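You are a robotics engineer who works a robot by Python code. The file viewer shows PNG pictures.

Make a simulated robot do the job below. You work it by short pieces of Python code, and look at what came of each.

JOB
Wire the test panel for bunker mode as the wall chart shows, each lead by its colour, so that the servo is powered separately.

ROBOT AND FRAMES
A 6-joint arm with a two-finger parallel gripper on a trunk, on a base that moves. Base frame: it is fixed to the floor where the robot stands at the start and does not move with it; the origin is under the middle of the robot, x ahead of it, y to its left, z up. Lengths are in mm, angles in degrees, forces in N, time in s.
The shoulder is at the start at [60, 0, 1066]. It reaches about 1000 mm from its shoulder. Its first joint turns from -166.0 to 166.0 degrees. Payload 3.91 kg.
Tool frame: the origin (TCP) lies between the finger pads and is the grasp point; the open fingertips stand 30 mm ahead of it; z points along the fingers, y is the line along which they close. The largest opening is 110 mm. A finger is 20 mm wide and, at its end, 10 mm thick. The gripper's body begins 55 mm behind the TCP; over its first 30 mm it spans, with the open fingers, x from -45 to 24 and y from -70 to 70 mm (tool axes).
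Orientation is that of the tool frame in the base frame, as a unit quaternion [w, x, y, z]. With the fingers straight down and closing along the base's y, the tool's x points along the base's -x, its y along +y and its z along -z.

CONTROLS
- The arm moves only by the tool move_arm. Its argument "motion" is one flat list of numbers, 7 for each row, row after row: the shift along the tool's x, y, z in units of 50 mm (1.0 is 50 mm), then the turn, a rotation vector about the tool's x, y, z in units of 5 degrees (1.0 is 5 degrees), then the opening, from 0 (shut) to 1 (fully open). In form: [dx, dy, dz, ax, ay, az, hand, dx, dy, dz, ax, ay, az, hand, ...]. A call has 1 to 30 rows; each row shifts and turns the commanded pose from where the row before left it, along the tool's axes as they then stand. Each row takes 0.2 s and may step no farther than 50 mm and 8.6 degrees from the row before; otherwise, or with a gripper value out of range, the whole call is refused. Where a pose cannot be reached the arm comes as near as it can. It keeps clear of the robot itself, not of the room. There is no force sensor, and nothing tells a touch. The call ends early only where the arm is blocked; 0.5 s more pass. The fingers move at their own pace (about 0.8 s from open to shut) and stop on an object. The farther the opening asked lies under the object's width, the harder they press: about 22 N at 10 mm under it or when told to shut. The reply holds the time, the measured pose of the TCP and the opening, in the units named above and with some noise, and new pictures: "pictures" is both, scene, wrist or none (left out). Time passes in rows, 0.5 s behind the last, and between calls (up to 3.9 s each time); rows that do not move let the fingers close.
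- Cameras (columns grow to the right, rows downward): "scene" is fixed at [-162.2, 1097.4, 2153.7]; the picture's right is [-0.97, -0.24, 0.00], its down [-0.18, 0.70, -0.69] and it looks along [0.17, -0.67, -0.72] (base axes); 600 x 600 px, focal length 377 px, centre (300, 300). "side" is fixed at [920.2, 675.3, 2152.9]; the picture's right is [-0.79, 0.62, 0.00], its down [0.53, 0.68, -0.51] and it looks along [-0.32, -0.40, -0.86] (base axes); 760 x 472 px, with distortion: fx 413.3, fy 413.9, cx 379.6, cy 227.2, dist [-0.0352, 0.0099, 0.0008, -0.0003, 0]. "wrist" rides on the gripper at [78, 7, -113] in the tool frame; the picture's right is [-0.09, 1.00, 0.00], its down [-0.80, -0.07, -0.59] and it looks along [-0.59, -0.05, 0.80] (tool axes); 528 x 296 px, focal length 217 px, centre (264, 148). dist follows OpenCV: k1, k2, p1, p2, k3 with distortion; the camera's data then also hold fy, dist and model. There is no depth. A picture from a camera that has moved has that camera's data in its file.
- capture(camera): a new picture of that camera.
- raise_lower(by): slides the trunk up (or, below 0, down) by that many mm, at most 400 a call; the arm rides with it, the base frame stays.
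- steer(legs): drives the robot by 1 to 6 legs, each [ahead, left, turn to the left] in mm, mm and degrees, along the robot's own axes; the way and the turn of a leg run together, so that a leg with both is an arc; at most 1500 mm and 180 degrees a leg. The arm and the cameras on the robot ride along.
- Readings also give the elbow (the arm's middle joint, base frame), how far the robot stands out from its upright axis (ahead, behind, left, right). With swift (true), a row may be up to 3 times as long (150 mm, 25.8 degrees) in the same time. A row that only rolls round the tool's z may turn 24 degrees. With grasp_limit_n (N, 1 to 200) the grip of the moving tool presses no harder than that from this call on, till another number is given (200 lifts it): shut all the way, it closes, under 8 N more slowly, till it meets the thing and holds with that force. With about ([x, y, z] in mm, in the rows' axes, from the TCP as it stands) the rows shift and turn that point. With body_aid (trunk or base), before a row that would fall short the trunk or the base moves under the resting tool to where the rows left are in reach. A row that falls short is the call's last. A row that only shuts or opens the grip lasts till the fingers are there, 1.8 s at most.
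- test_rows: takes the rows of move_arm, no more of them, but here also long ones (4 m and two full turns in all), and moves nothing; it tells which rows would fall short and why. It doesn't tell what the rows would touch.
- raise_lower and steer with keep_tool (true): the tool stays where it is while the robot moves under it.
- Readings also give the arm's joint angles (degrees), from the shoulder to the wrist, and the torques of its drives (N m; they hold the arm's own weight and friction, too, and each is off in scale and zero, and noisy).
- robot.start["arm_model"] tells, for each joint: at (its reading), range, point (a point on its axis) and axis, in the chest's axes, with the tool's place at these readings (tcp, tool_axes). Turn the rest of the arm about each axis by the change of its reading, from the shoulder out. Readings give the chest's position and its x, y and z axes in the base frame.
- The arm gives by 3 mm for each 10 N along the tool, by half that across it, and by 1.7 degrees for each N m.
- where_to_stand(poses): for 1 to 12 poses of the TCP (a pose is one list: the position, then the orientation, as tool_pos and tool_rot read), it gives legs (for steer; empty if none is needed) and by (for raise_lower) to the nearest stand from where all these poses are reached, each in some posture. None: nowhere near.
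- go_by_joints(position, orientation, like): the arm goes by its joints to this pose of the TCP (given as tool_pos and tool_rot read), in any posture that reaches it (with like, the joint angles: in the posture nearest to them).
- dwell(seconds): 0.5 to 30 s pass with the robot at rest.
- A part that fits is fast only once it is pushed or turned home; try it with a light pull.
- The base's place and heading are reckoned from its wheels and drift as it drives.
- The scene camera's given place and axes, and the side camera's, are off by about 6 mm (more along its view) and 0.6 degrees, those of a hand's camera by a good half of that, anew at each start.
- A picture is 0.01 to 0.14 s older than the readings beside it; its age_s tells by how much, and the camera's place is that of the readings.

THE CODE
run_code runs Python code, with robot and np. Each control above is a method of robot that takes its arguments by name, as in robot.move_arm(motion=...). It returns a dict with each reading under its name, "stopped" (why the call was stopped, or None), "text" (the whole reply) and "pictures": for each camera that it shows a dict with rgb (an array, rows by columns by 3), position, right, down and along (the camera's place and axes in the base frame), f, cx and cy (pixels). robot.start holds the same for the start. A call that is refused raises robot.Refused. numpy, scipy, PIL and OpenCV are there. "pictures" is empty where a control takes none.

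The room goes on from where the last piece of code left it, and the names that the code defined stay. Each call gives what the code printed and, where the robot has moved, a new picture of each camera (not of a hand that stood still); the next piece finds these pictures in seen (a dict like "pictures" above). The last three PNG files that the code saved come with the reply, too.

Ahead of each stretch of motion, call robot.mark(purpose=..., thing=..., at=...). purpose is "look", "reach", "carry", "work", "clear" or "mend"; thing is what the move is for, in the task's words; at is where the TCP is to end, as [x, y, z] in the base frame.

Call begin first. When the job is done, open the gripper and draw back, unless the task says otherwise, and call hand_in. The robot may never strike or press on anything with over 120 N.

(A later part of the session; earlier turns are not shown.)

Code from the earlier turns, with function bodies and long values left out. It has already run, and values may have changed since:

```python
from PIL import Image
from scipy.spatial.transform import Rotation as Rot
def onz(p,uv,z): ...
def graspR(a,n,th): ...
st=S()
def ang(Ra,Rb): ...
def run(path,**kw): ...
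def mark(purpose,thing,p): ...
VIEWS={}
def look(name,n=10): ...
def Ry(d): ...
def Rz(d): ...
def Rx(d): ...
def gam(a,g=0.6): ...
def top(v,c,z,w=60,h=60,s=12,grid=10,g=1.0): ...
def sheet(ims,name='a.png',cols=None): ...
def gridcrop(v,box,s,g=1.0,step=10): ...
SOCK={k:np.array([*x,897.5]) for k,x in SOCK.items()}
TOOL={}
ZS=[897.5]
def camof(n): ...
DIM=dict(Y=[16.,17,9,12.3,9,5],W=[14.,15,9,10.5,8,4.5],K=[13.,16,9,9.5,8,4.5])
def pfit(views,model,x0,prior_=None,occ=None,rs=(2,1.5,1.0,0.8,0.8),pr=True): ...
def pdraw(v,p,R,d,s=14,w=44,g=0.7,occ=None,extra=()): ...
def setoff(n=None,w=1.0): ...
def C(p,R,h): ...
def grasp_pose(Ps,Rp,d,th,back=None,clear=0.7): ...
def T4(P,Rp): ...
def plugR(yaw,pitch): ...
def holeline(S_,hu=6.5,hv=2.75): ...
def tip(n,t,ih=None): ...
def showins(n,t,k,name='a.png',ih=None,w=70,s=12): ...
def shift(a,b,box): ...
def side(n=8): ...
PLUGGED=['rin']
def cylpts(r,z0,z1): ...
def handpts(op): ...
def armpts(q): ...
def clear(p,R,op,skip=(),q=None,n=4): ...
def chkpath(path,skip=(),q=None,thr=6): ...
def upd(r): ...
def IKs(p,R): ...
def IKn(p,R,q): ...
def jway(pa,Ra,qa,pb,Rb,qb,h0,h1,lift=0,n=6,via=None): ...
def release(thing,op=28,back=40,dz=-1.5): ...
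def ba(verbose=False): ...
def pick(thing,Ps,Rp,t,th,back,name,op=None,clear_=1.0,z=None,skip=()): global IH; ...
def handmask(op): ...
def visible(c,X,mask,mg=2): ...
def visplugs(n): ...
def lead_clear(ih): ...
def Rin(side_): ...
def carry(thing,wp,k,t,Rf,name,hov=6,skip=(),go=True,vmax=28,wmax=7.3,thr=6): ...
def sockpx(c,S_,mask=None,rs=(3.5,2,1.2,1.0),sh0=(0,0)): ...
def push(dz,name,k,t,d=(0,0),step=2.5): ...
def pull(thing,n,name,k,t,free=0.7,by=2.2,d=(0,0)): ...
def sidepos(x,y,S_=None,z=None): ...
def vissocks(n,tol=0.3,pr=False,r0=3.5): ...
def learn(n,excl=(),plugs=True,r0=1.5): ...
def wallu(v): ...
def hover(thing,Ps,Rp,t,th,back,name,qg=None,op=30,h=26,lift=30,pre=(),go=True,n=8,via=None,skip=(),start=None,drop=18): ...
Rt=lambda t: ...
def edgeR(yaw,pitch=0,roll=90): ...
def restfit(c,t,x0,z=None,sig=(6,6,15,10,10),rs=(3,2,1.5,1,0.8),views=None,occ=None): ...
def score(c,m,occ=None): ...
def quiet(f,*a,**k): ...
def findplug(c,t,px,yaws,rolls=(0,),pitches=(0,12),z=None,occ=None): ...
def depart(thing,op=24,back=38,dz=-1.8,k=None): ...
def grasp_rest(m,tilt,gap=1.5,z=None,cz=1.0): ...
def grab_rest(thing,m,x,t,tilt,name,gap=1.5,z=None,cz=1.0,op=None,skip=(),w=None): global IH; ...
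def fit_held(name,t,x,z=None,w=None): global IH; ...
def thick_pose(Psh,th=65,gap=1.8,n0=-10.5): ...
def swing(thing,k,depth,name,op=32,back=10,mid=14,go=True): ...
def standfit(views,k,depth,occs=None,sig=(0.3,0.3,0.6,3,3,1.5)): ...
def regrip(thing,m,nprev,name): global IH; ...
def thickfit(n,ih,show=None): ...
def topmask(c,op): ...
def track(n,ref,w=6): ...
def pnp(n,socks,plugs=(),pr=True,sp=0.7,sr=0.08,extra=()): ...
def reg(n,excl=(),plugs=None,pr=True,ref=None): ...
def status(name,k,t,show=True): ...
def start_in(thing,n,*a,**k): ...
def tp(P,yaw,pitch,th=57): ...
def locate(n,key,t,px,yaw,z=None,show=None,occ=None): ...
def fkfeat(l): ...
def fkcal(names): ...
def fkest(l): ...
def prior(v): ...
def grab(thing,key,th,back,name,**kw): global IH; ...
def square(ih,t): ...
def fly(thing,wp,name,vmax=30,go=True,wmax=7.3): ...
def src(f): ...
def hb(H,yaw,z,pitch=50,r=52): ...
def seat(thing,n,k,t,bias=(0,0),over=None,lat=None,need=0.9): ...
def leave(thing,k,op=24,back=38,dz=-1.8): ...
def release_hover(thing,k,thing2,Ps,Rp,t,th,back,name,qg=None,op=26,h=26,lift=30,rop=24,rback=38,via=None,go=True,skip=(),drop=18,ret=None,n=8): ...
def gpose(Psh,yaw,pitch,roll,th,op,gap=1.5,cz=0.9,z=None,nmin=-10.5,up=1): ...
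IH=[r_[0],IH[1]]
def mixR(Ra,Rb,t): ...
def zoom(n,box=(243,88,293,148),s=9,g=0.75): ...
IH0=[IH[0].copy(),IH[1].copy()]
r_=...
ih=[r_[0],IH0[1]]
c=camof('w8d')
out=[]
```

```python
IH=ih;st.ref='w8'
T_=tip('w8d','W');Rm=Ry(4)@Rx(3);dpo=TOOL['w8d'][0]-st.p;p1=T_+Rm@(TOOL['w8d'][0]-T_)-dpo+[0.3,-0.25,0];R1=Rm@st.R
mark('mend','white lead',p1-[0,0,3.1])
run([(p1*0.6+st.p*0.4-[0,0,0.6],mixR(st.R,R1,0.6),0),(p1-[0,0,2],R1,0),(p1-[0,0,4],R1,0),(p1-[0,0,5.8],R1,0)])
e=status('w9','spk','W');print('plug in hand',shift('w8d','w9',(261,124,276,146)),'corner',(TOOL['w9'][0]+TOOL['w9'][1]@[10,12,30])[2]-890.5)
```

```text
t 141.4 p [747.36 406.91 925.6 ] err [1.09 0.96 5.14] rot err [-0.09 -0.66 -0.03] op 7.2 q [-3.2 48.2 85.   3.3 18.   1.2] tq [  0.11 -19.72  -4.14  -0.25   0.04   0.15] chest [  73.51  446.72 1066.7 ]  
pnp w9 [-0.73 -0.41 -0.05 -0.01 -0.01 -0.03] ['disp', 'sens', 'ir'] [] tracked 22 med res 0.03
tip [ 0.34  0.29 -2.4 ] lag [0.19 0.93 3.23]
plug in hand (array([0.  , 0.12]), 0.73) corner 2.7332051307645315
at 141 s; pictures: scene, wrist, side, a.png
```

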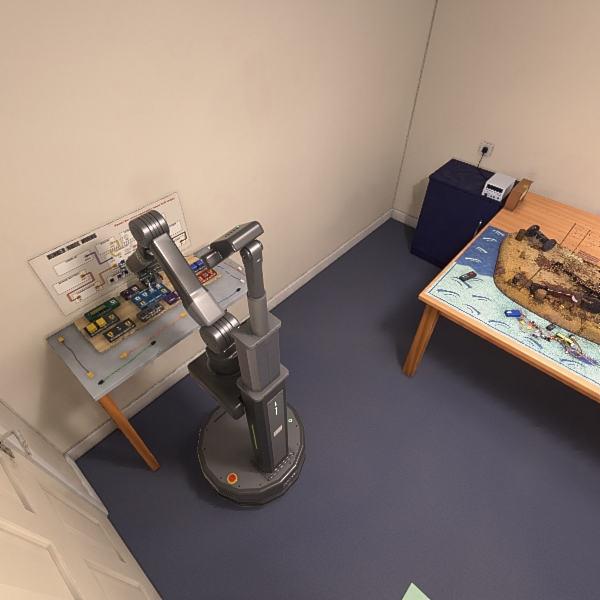

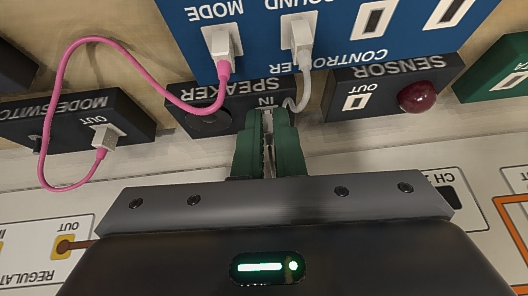

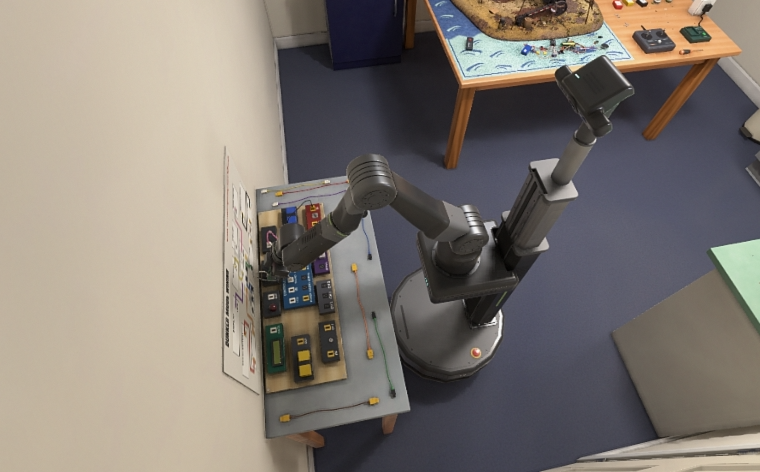

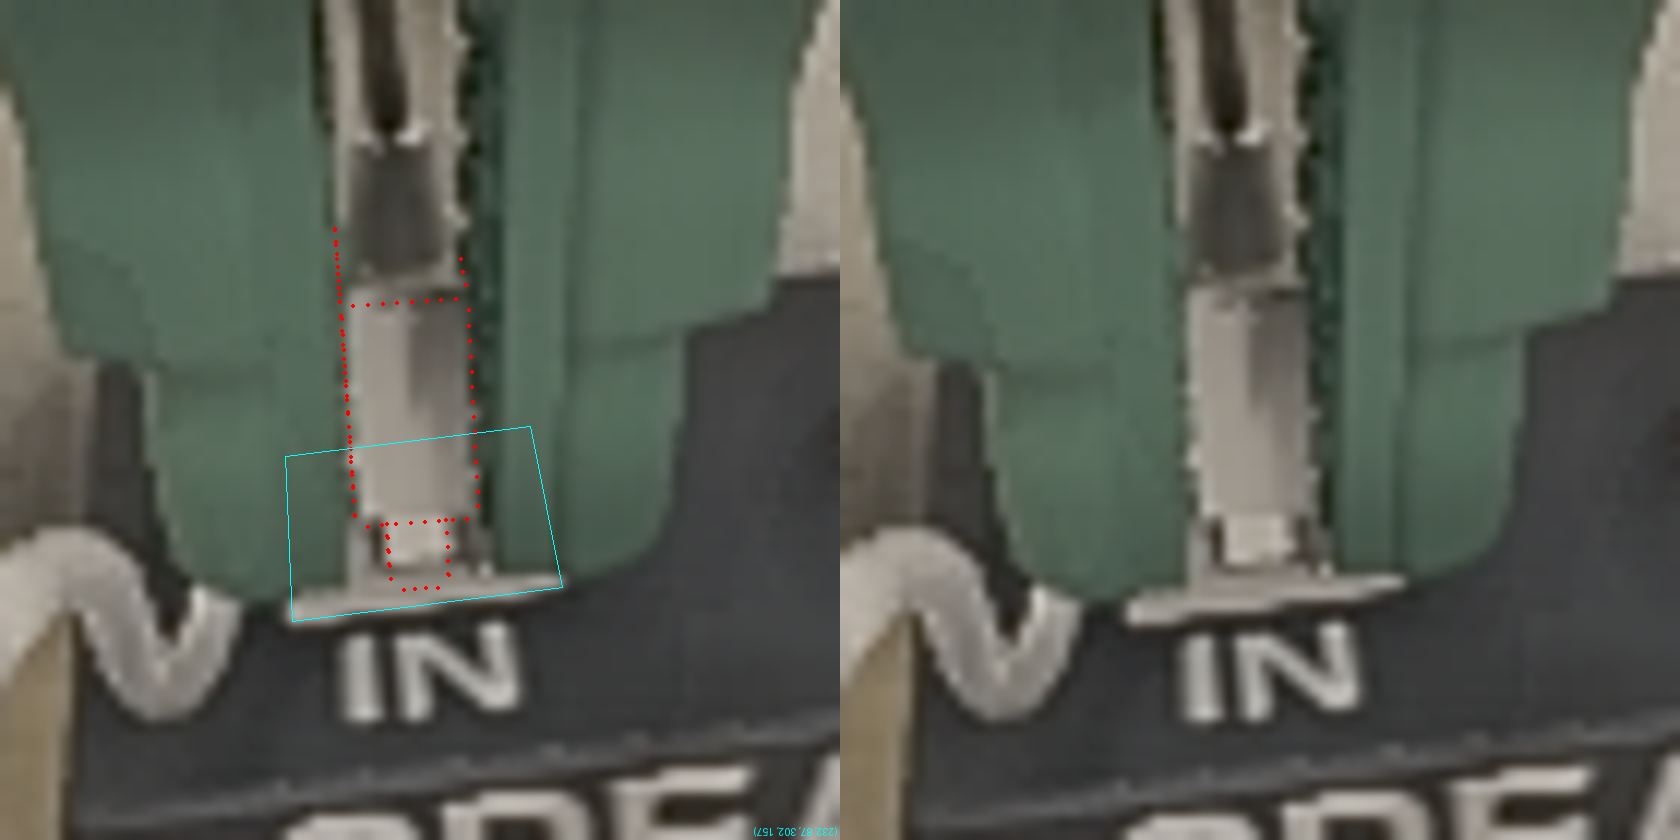

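```python
T_=tip('w9','W');Rm=Ry(3)@Rx(1.5);dpo=TOOL['w9'][0]-st.p;p1=T_+Rm@(TOOL['w9'][0]-T_)-dpo;R1=Rm@st.R
mark('mend','white lead',p1-[0,0,1])
run([(p1-[0,0,0.6],R1,0),(p1-[0,0,1.6],R1,0)])
e=status('w9b','spk','W');print('plug in hand',shift('w9','w9b',(261,124,276,146)),'corner',(TOOL['w9b'][0]+TOOL['w9b'][1]@[10,12,30])[2]-890.5)
```

```text
t 141.9 p [749.08 406.01 923.7 ] err [0.97 0.97 4.05] rot err [-0.26 -0.58  0.1 ] op 7.2 q [-2.5 48.6 82.1  6.7 23.7 -1.8] tq [  0.81 -19.5   -3.27  -0.35   0.52   0.24] chest [  73.56  446.63 1066.7 ]  
pnp w9b [-0.61 -0.22  0.14  0.    0.   -0.09] ['disp', 'sens', 'ir'] [] tracked 22 med res 0.06
tip [ 0.29  0.34 -3.14] lag [0.21 1.   4.13]
plug in hand (array([0.  , 0.12]), 0.91) corner 2.8914289875484656
at 142 s; pictures: scene, wrist, side, a.png
```

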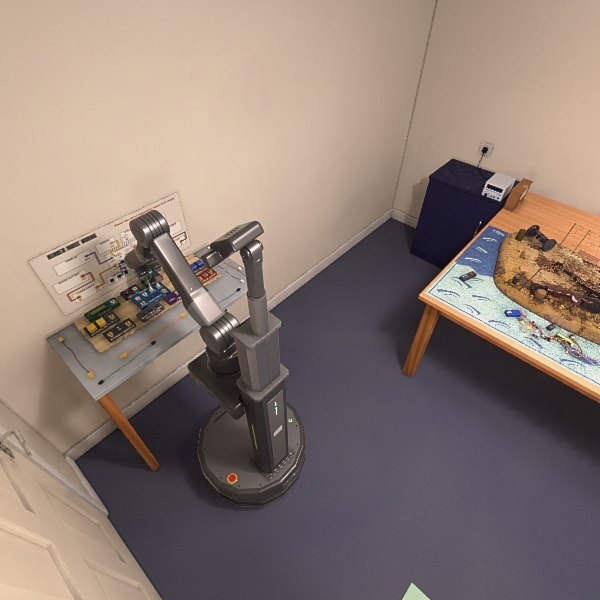

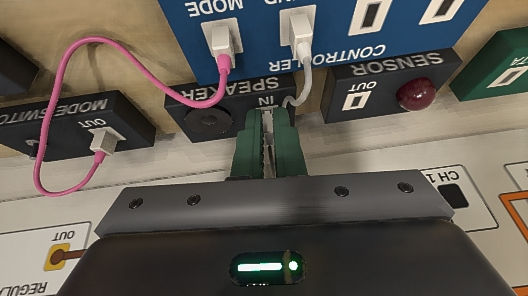

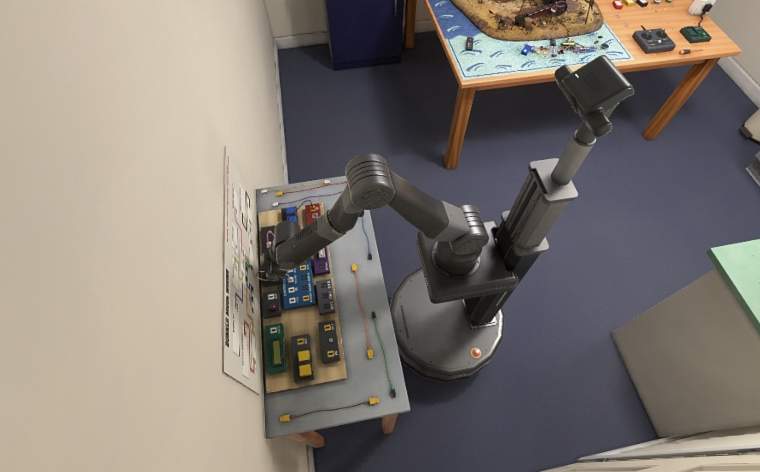

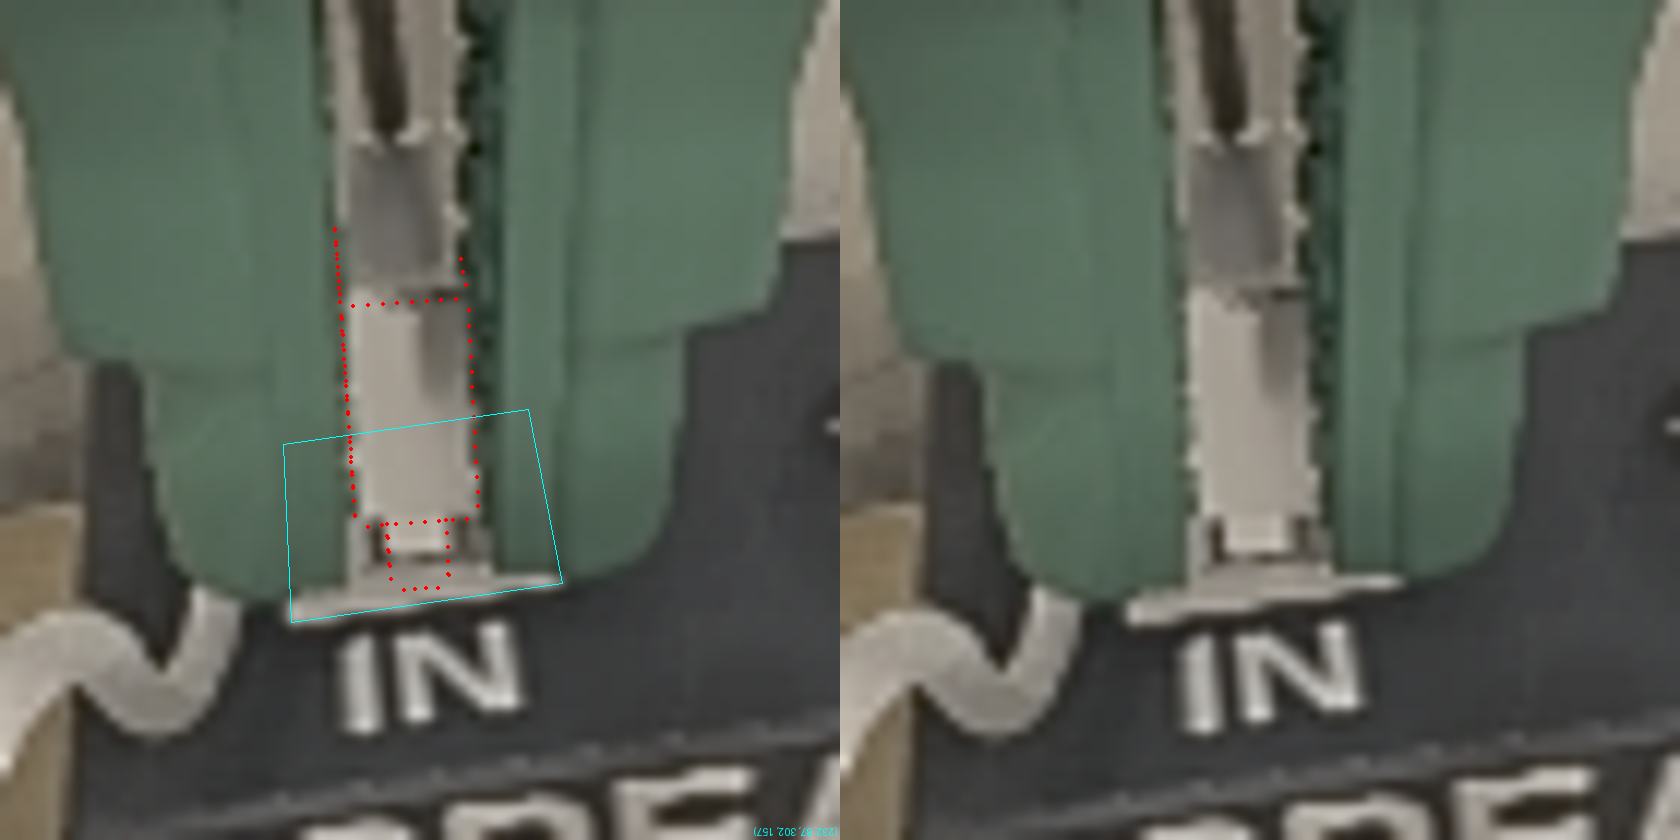

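```python
p0=st.p+[0,0,3.9];mark('mend','white lead',p0)
run([(st.p+[0,0,2.2],st.R,0),(p0,st.R,0),(p0,st.R,13/110)])
look('w9c',16);reg('w9c',ref='w8');print('lag',TOOL['w9c'][0]-st.p)
x,m=standfit([camof('w9c')],'spk',3.1);print(x)
sheet([pdraw(camof('w9c'),*m,s=14,w=56).rotate(180),zoom('w9c',(239,92,295,148),14)])
```

```text
t 143.2 p [748.83 407.12 925.1 ] err [0.72 2.09 1.55] rot err [-0.21 -0.31  0.15] op 12.8 q [-2.6 48.5 82.1  6.7 23.9 -1.7] tq [  0.93 -24.    -6.84  -0.88  -0.5    0.24] chest [  73.72  445.25 1065.5 ]  
pnp w9c [-0.43  0.05 -0.27  0.02 -0.01 -0.08] ['disp', 'sens', 'ir'] [] tracked 24 med res 0.09
lag [-0.32  2.07  0.42]
fit [-0.13  0.02 -0.1   2.21 -3.93  0.7 ] +- [0.33 0.11 0.51 0.42 2.92 0.46] n [65] rms 0.74
[-0.13  0.02 -0.1   2.21 -3.93  0.7 ]
at 143 s; pictures: scene, wrist, side, a.png
```

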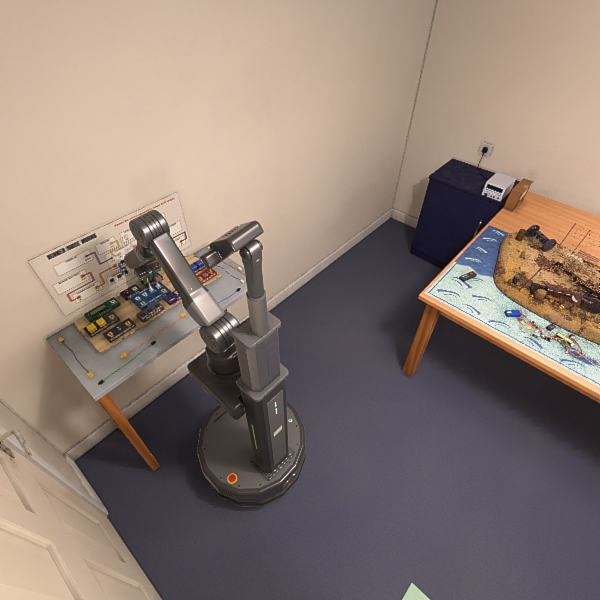

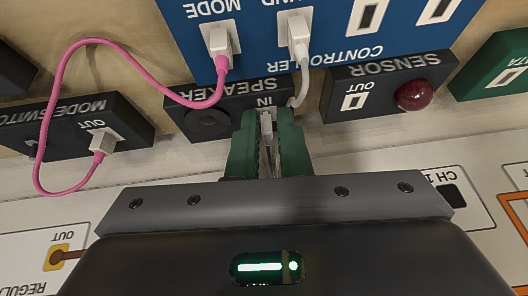

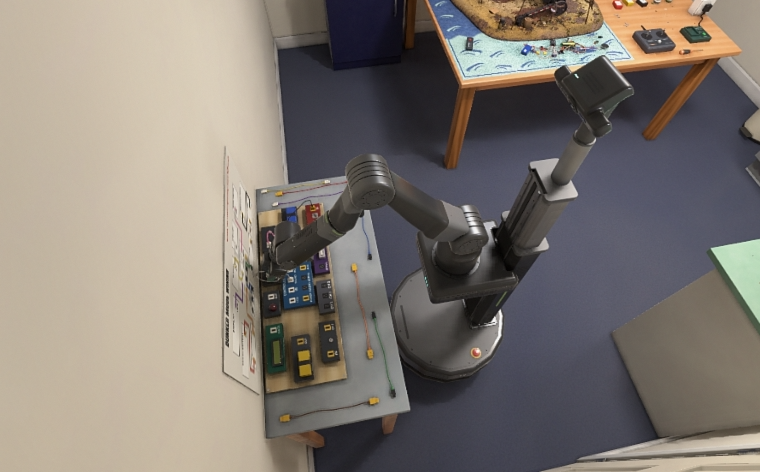

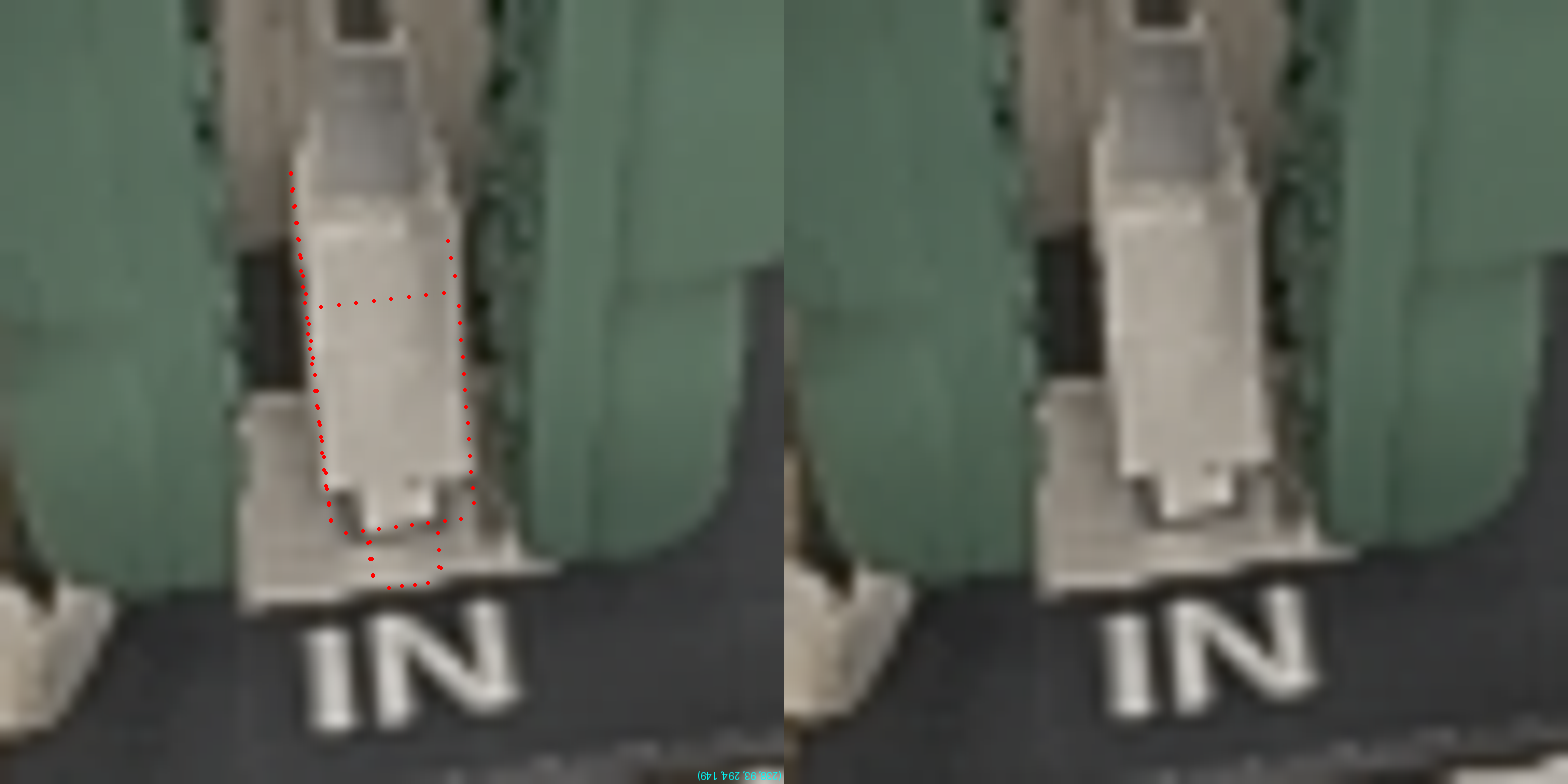

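```python
def standfit2(views,k,t='W',Rb=None,depths=(2,3),tilts=(0,6,12),rolls=(0,),occ=None,sig=(0.4,0.3,0.8,3,5,1.5)):
    d=DIM[t];Rb=Rin(1) if Rb is None else Rb;out=[]
    def mod(x):
        R=Ry(x[4])@Rx(x[3])@Rz(x[5])@Rb;t_=SOCK[k]+[x[0],x[1],x[2]];return [(t_-R[:,0]*d[4],R,d)]*len(views)
    sur=lambda X:X[:,2]<ZS[0]+1.0
    for de in depths:
        for ti in tilts:
            for ro in rolls:
                x0=np.array([-de*0.5*np.radians(ti),0,-de,ro,ti,0]);x=quiet(pfit,views,mod,x0,lambda x:(x-x0)/np.array(sig),sur,(1.5,1,0.8));m=mod(x)[0];out.append((np.mean([score(v,m,sur) for v in views]),x,m))
    out.sort(key=lambda o:-o[0])
    for o in out[:4]:print(round(o[0],2),o[1])
    return out[0][1:]
x,m=standfit2([camof('w9c')],'spk',rolls=(3,),tilts=(0,5,10,15))
p,R=TOOL['w9b'];print('as held',Rot.from_matrix(R@IH[1]@Rin(1).T).as_rotvec(degrees=True))
sheet([pdraw(camof('w9c'),*m,s=14,w=56).rotate(180),zoom('w9c',(239,92,295,148),14),zoom('w9b',(239,92,295,148),14)])
```

```text
0.76 [-1.13  0.16 -2.26  3.27  9.61  1.25]
0.76 [-1.04  0.17 -2.23  3.32  9.14  1.23]
0.75 [-1.74  0.16 -1.41  3.31  7.81  1.04]
0.75 [-1.39  0.16 -1.69  3.3   8.18  1.08]
as held [ 4.46  6.62 -0.28]
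at 143 s; pictures: none, as the robot has not moved
```

```python
sheet([pdraw(camof('w9c'),*m,s=11,w=56).rotate(180),zoom('w9c',(239,92,295,148),11),zoom('w9b',(239,92,295,148),11)],'b.png')
```

```text
at 143 s; pictures: b.png
```

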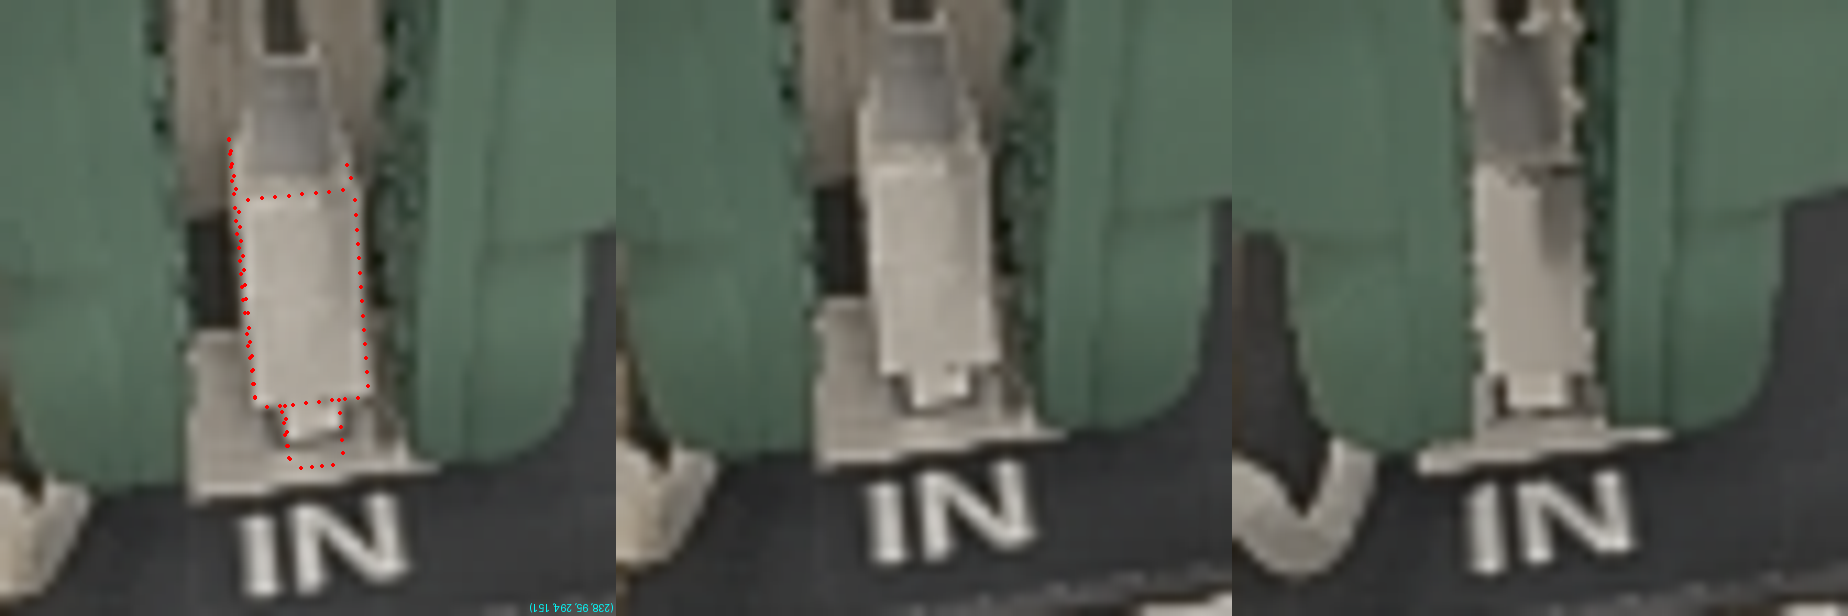

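```python
Rp=Ry(9)@Rx(3.5)@Rz(0.3)@Rin(1);T_=SOCK['spk']+[-0.6,0.16,-2.75];Psh=T_-Rp[:,0]*5.7
def thickp(Psh,Rp,th=65,gap=2.6,n0=-10.5):
    a,n=Rp[:,0],Rp[:,1];R=graspR(a,n,th);return Psh-(gap+20*np.cos(np.radians(th)))*a+n0*n-R@np.array([-10,0,30]),R
setoff('w9c');st.dp=st.dp-[0,0.3,0.3]
pg,Rg=thickp(Psh,Rp);print(pg-TOOL['w9c'][0],ang(Rg,TOOL['w9c'][1]),clear(pg,Rg,13,q=st.q))
cg=C(pg,Rg,13);mid=((st.p+cg[0])/2+[0,0,1.0],mixR(st.R,cg[1],0.5),13/110)
mark('mend','white lead',pg);run([mid,cg,cg,(cg[0],cg[1],0.0)]);look('w10',16);p,R=reg('w10',ref='w8');print('true-target',p-pg)
Rl=R.T@Rp;a_=Rl[:,0]*[1,0,1];a_/=np.linalg.norm(a_);n_=np.array([0,1.,0]);pl=R.T@(Psh-p);print(pl);pl[1]=-0.2
IH=[pl,np.stack([a_,np.cross(n_,a_),n_],1)];print('finger over shoulder',lead_clear(IH),tip('w10','W')-SOCK['spk'],'lag',p-st.p);showins('w10','W','spk')
```

```text
offset [-0.32  2.07  0.42] [-0.18 -0.37 -0.01]
[ 9.79 -1.36  5.52] 9.45799037667088 [(4.8, 'fing', 'buz'), (6.5, 'fing', 'spk'), (19.6, 'motor', 'wall'), (28.0, 'fing', 'board')]
t 145.2 p [758.06 404.88 931.5 ] err [0.15 0.9  2.13] rot err [-0.08 -0.15  0.06] op 7.0 q [-2.5 50.6 73.9  4.  39.6  0.2] tq [  0.7  -24.42  -7.86  -0.97  -0.69   0.29] chest [  73.59  445.29 1065.5 ]  
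pnp w10 [-0.08 -0.02 -0.04 -0.   -0.01 -0.04] ['disp', 'sens'] [] tracked 22 med res 0.03
true-target [-0.16 -0.38  0.81]
[ 4.13  0.33 36.43]
finger over shoulder 3.3800641348070664 [-0.61 -0.37 -2.79] lag [-0.48  1.39  0.93]
at 145 s; pictures: scene, wrist, side, a.png
```

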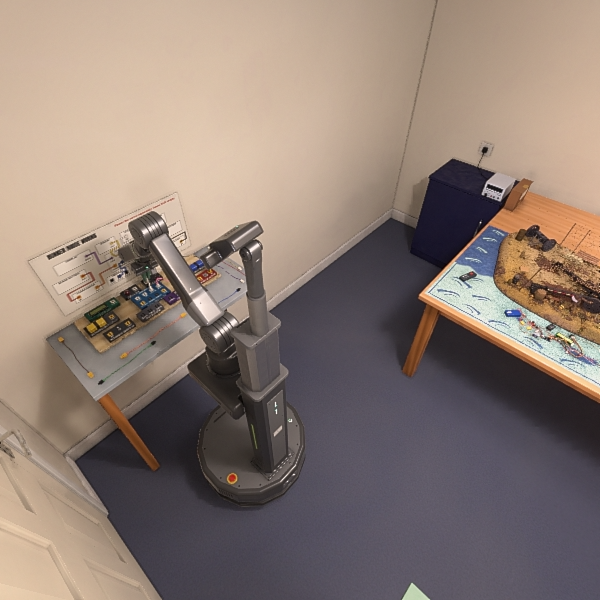

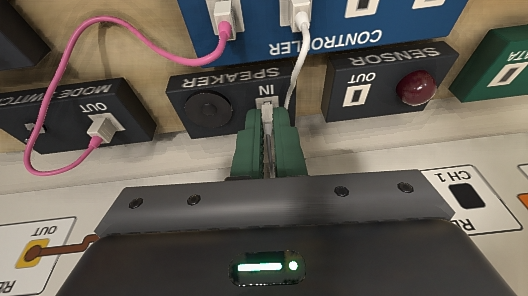

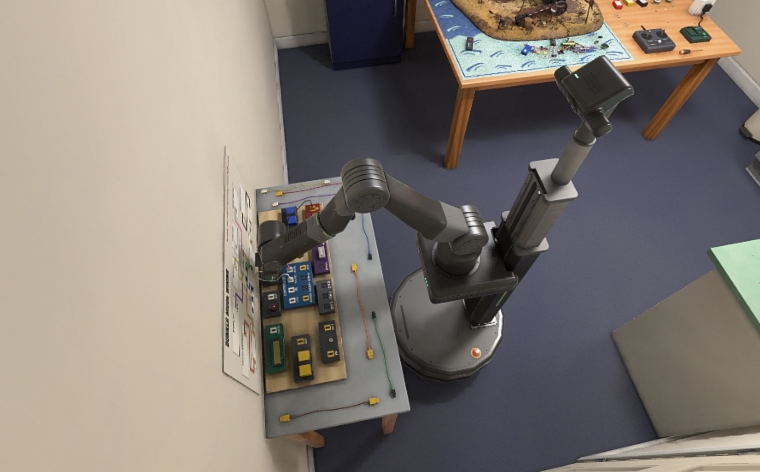

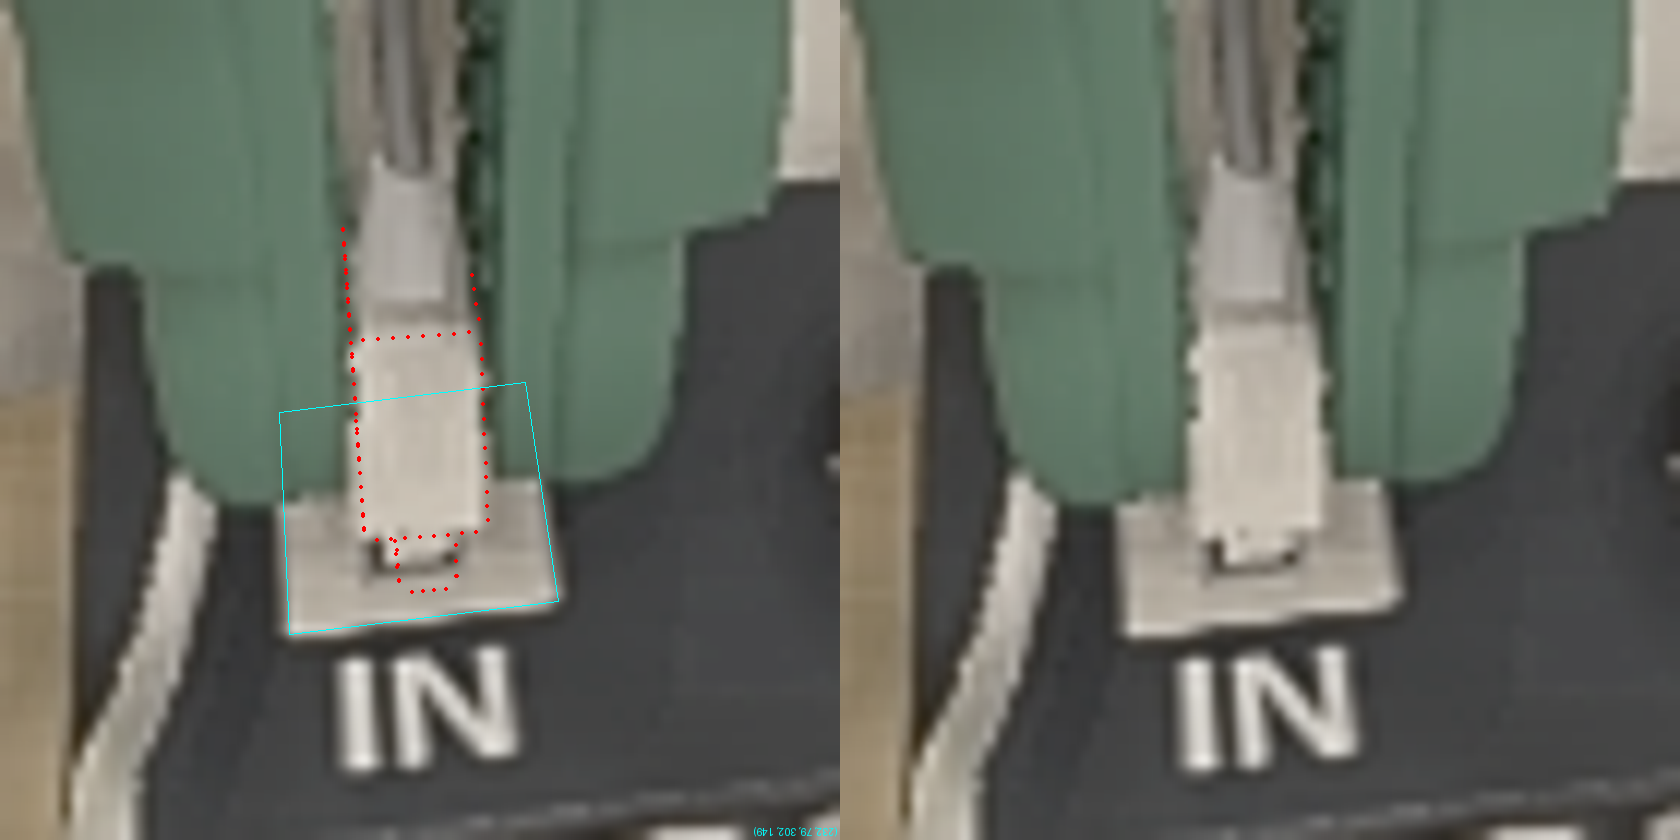

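```python
IH[0][1]=0.2;p,R=TOOL['w10'];free=0.4;dpo=p-st.p;dpo[2]=free;dpo[1]=1.3;dr=Rot.from_matrix(R@st.R.T).as_matrix()
Rh=R@IH[1];T0=tip('w10','W');path=[]
for f,dz in((0.5,-3.6),(1,-5.6),(1,-8.2),(1,-10.2),(1,-11.8)):
    Rp=mixR(Rh,Rin(1),f);T_=np.r_[T0[:2]*(1-f)+f*(SOCK['spk'][:2]+[0.3,0.1]),SOCK['spk'][2]+dz];pp,RR=T4(T_-Rp[:,0]*5.7,Rp);path.append((pp-dpo,dr.T@RR,0))
mark('work','white lead',path[1][0]);run(path);e=status('w11','spk','W');print('plug in hand',shift('w10','w11',(261,118,276,140)))
sheet([zoom('w10',(239,88,295,144),11),zoom('w11',(239,88,295,144),11)],'b.png')
```

```text
t 146.4 p [752.06 408.72 927.  ] err [-0.28  2.05  7.37] rot err [-0.26 -0.54  0.34] op 6.9 q [-4.1 49.  82.8 -4.  23.2  6.9] tq [  0.63 -15.96  -4.08  -0.43  -0.17   0.28] chest [  73.67  445.56 1065.5 ]  
pnp w11 [-1.07 -0.06  0.25  0.03 -0.01 -0.05] ['disp', 'sens', 'ir'] [] tracked 22 med res 0.18
tip [ 0.35  0.33 -5.93] lag [-0.65  1.5   6.21]
plug in hand (array([0., 0.]), 0.85)
at 146 s; pictures: scene, wrist, side, a.png, b.png
```

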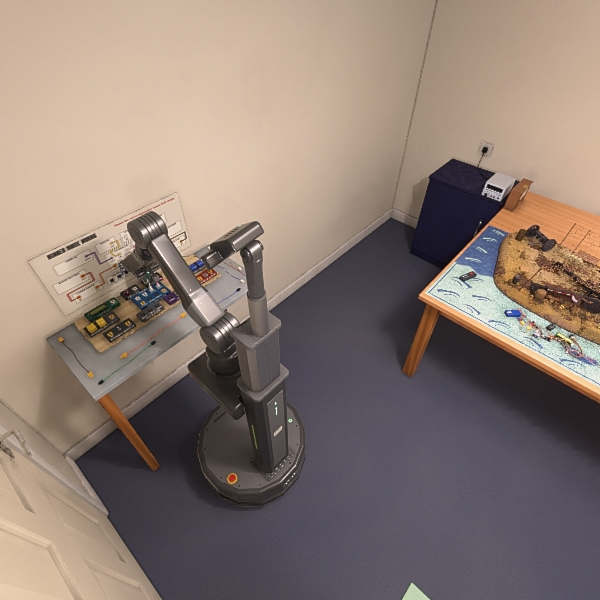

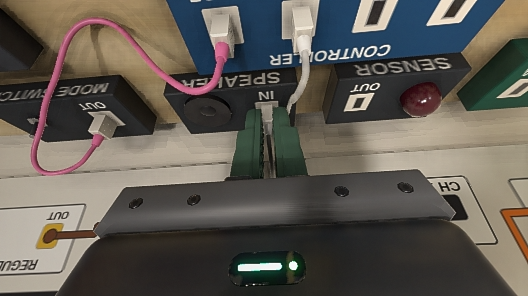

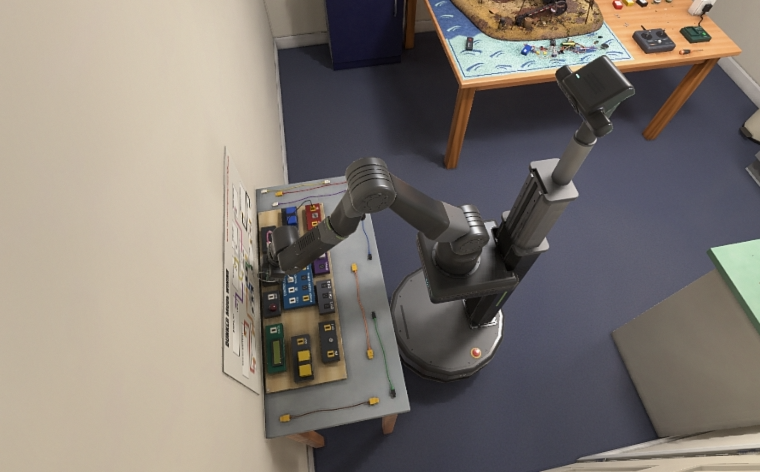

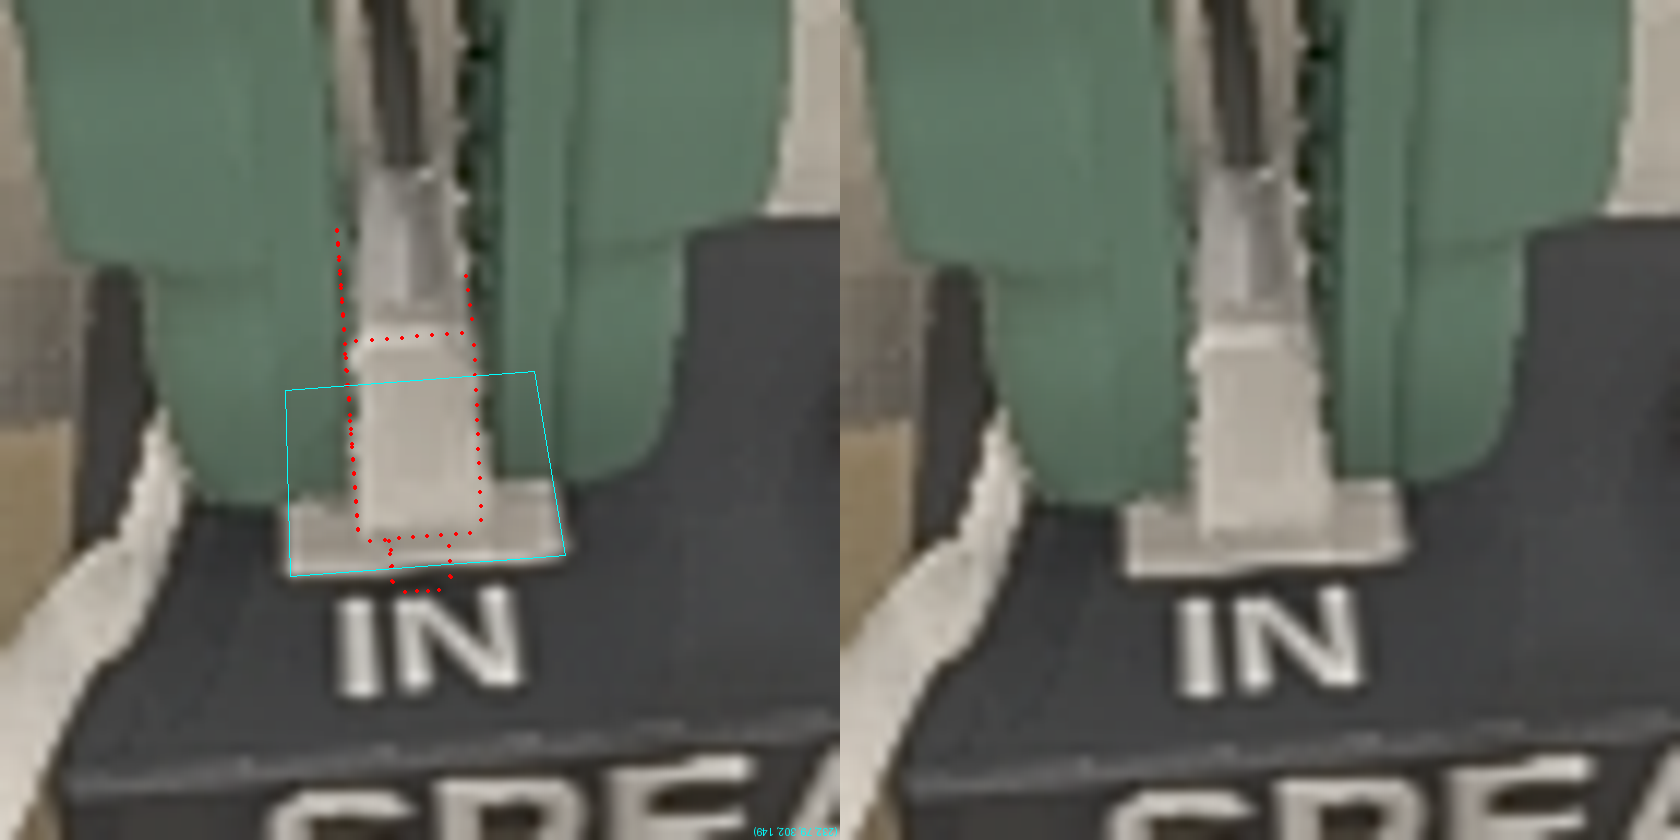

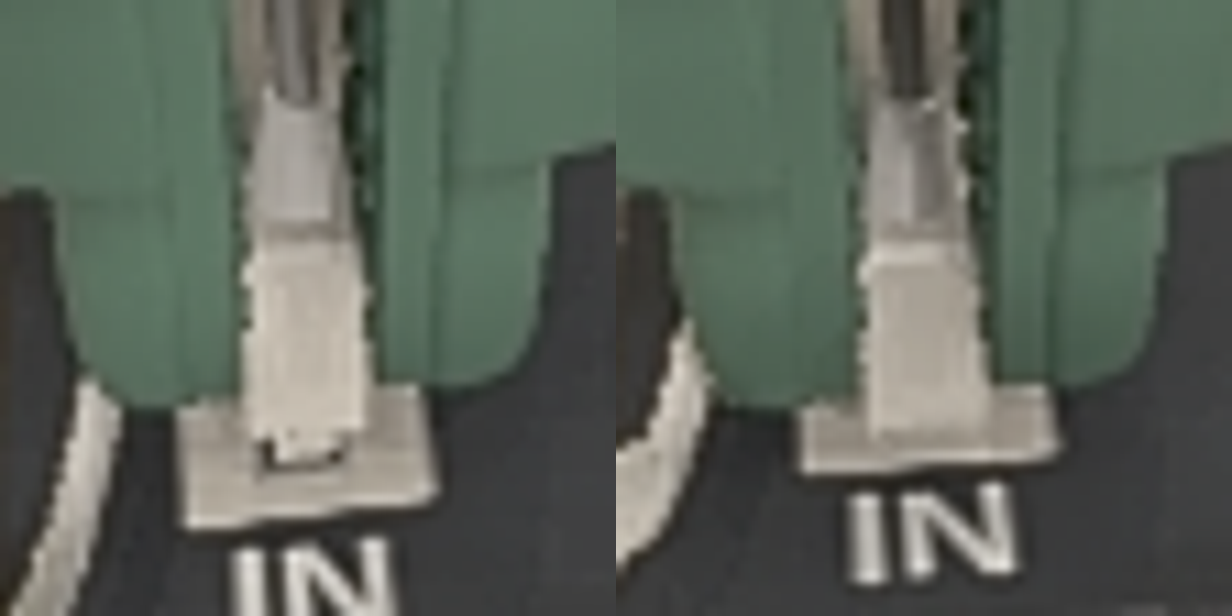

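```python
e=pull('white lead','w11','w11c','spk','W',free=0.4,by=2.1,d=(-0.3,0))
if e[2]<-5.25:PLUGGED.append('spk');st.ref=None;print('HOME')
```

```text
t 147.0 p [752.42 408.68 927.1 ] err [ 0.38  2.01 -0.44] rot err [-0.26  0.06  0.25] op 6.9 q [-4.1 48.8 82.6 -3.8 24.   6.7] tq [  0.18 -25.    -8.15  -1.09  -1.16   0.28] chest [  76.08  445.93 1065.8 ]  
pnp w11c [-0.39 -0.01 -0.5   0.06 -0.05 -0.04] ['disp', 'sens', 'ir'] [] tracked 22 med res 0.19
tip [ 0.26  0.32 -5.98] lag [-0.1   1.46 -1.65]
panel (array([-0.12, -0.12]), 0.99) plug (array([0.12, 0.  ]), 0.98)
HOME
at 147 s; pictures: scene, wrist, side
```

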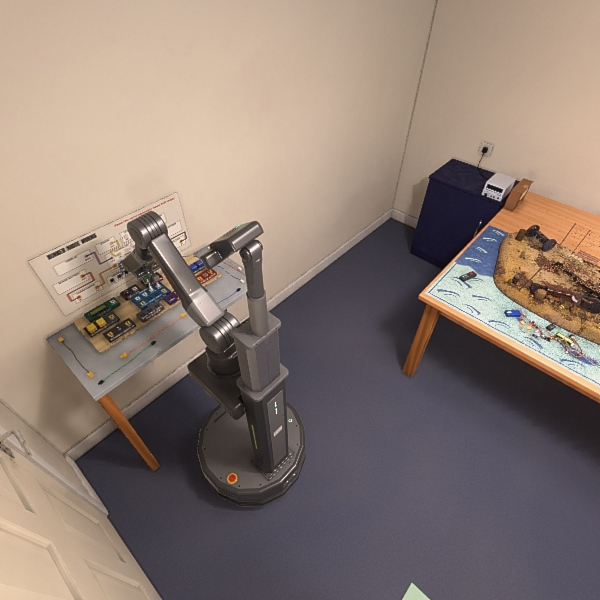

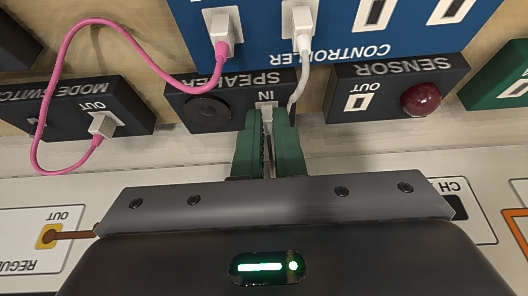

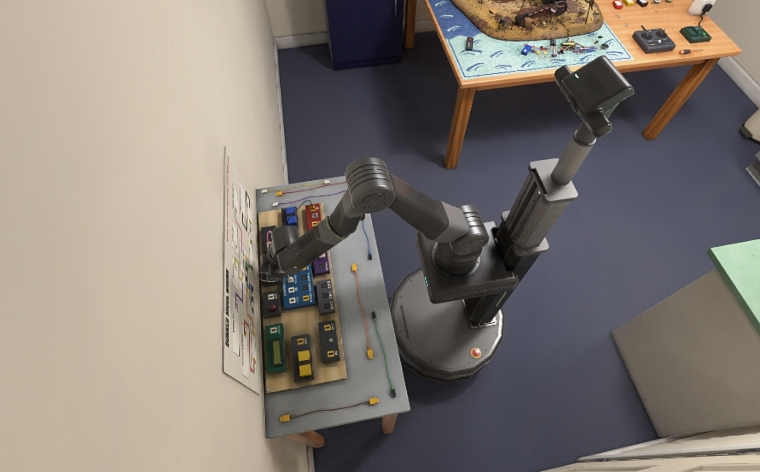

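```python
S3=side(24);sheet([top(S3,(610,70),863,w=160,h=420,s=4,grid=20,g=0.8)])
for nm,P,y in(('far',(778,30),0),('near',(520,30),180)):
    for th in(50,57):
        pg,Rg=grasp_pose(np.array([P[0],P[1],863.5]),plugR(y,0),DIM['W'],th);s_=IKs(pg,Rg);print(nm,th,[q.round() for q in s_],clear(pg,Rg,22,q=s_[0]) if s_ else None)
print([ (j['range']) for j in robot.start['arm_model']['joints']] if 'joints' in robot.start['arm_model'] else robot.start['arm_model'].keys())
print([(k,VIEWS[k]['log']['p'].round(),VIEWS[k]['log']['q'].round()) for k in VIEWS if k in('w0','w1','w2','w3')])
```

```text
far 50 [array([39., 64., 57., 64., 33., 93.]), array([  41.,   66.,   74.,  -88.,  -31., -123.])] [(0.8, 'fing', 'table'), (24.2, 'fing', 'wall'), (28.6, 'motor', 'table'), (50.1, 'body', 'table')]
far 57 [array([41., 65., 59., 79., 35., 77.]), array([  41.,   68.,   75.,  -73.,  -36., -137.])] [(0.8, 'fing', 'table'), (17.7, 'motor', 'table'), (24.2, 'fing', 'wall'), (41.2, 'body', 'table')]
near 50 [array([ 30.,  76.,  44., -24., 104., -28.]), array([  39.,   75.,   37.,  149., -108.,  141.])] [(0.8, 'fing', 'table'), (23.3, 'arm', 'wall'), (28.6, 'motor', 'table'), (31.5, 'wrist', 'wall')]
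near 57 [array([ 30.,  80.,  39., -27., 111., -28.])] [(0.8, 'fing', 'table'), (9.6, 'arm', 'wall'), (11.8, 'arm', 'panel'), (16.3, 'wrist', 'wall')]
dict_keys(['at', 'range', 'point', 'axis', 'slides', 'tcp', 'tool_axes'])
[('w1', array([504., 798., 911.]), array([-39.,  66.,  54.,  32., 105.,  33.])), ('w2', array([506., 795., 887.]), array([-39.,  68.,  54.,  32., 103.,  32.])), ('w3', array([ 532.,  467., 1138.]), array([-12.,  13.,  93.,   3.,  70., 142.]))]
at 147 s; pictures: a.png
```

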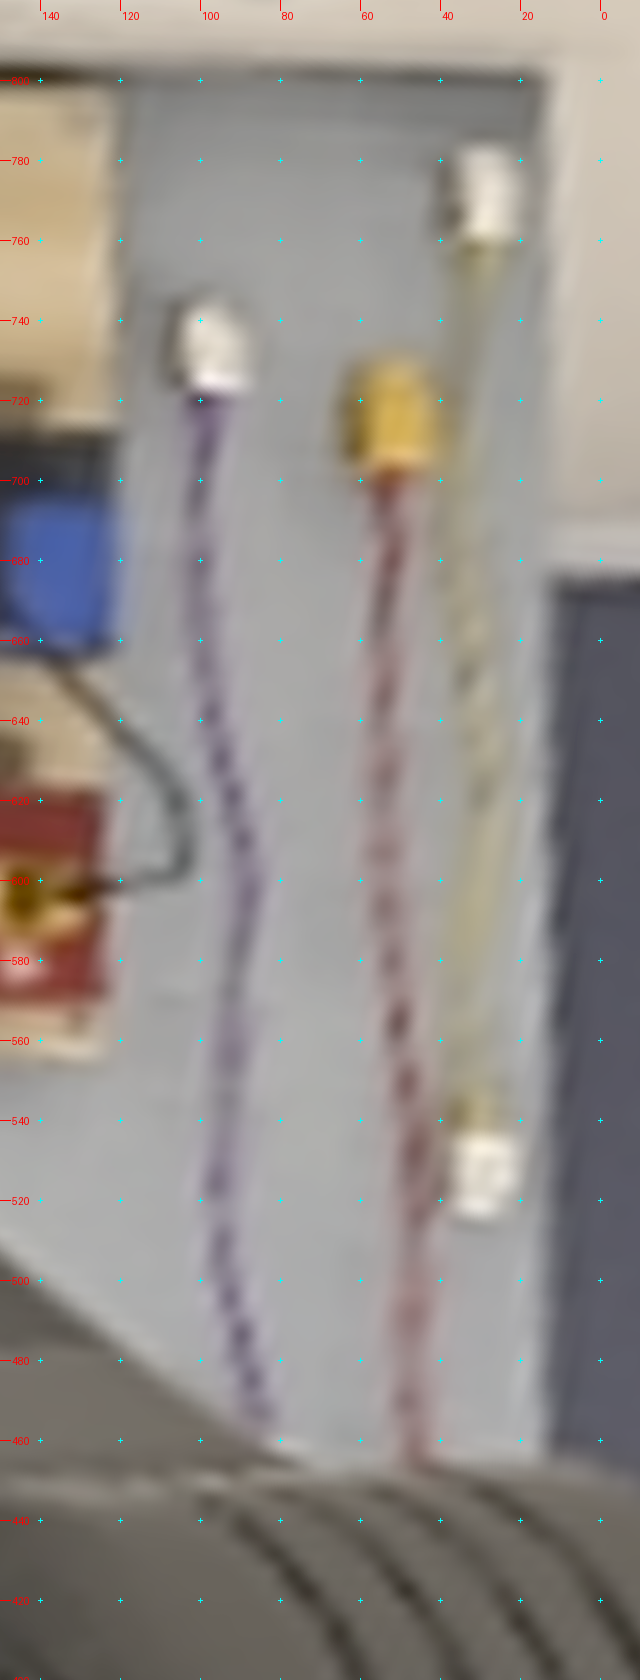

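```python
st.dp=np.array([0.5,1.0,0.3]);st.dr=np.radians([-0.2,-0.2,0.2])
p0=st.p+[0,0,-1.8];ret=[(p0+[-5,0,12],st.R,20/110),(p0+[-15,0,34],st.R,20/110),(p0+[-28,0,66],st.R,20/110)]
args=('white lead','spk','yellow lead',np.array([778,30,863.5]),plugR(0,0),'W',57,12.6,'y1')
kw=dict(qg=np.array([41,65,59,79,35,77]),op=24,rop=20,ret=ret,via=[-95,-10,120],drop=45,n=10)
path=release_hover(*args,**kw,go=False);print(np.array([x[0] for x in path]).round())
```

```text
postures [array([41., 63., 59., 76., 35., 81.]), array([  41.,   65.,   76.,  -76.,  -35., -133.])] grasp clearance [(0.8, 'fing', 'table'), (17.7, 'motor', 'table'), (24.4, 'fing', 'wall'), (41.2, 'body', 'table')]
rows 30 qmin [-4. 27. 59. -3. 24.  6.] qmax [41. 63. 87. 76. 48. 88.] end [41. 63. 59. 76. 35. 81.] maxstep 5.0 OK
  near (0, [(4.1, 'fing', 'spk'), (5.6, 'fing', 'buz')])
  near (1, [(1.6, 'fing', 'buz'), (4.0, 'fing', 'spk')])
every row is in reach 30
[[ 752.  407.  926.]
 [ 752.  407.  926.]
 [ 747.  407.  938.]
 [ 737.  407.  960.]
 [ 724.  407.  992.]
 [ 715.  396. 1003.]
 [ 701.  378. 1020.]
 [ 689.  361. 1035.]
 [ 678.  343. 1049.]
 [ 668.  326. 1061.]
 [ 660.  309. 1071.]
 [ 653.  292. 1079.]
 [ 648.  275. 1085.]
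 [ 643.  258. 1091.]
 [ 641.  241. 1093.]
 [ 640.  225. 1094.]
 [ 640.  208. 1094.]
 [ 641.  192. 1092.]
 [ 644.  176. 1087.]
 [ 649.  159. 1081.]
 [ 655.  143. 1073.]
 [ 662.  127. 1063.]
 [ 671.  111. 1051.]
 [ 682.   95. 1037.]
 [ 694.   80. 1022.]
 [ 708.   64. 1004.]
 [ 727.   45.  986.]
 [ 744.   30.  963.]
 [ 745.   29.  933.]
 [ 745.   29.  911.]]
at 147 s; pictures: scene, wrist, side
```

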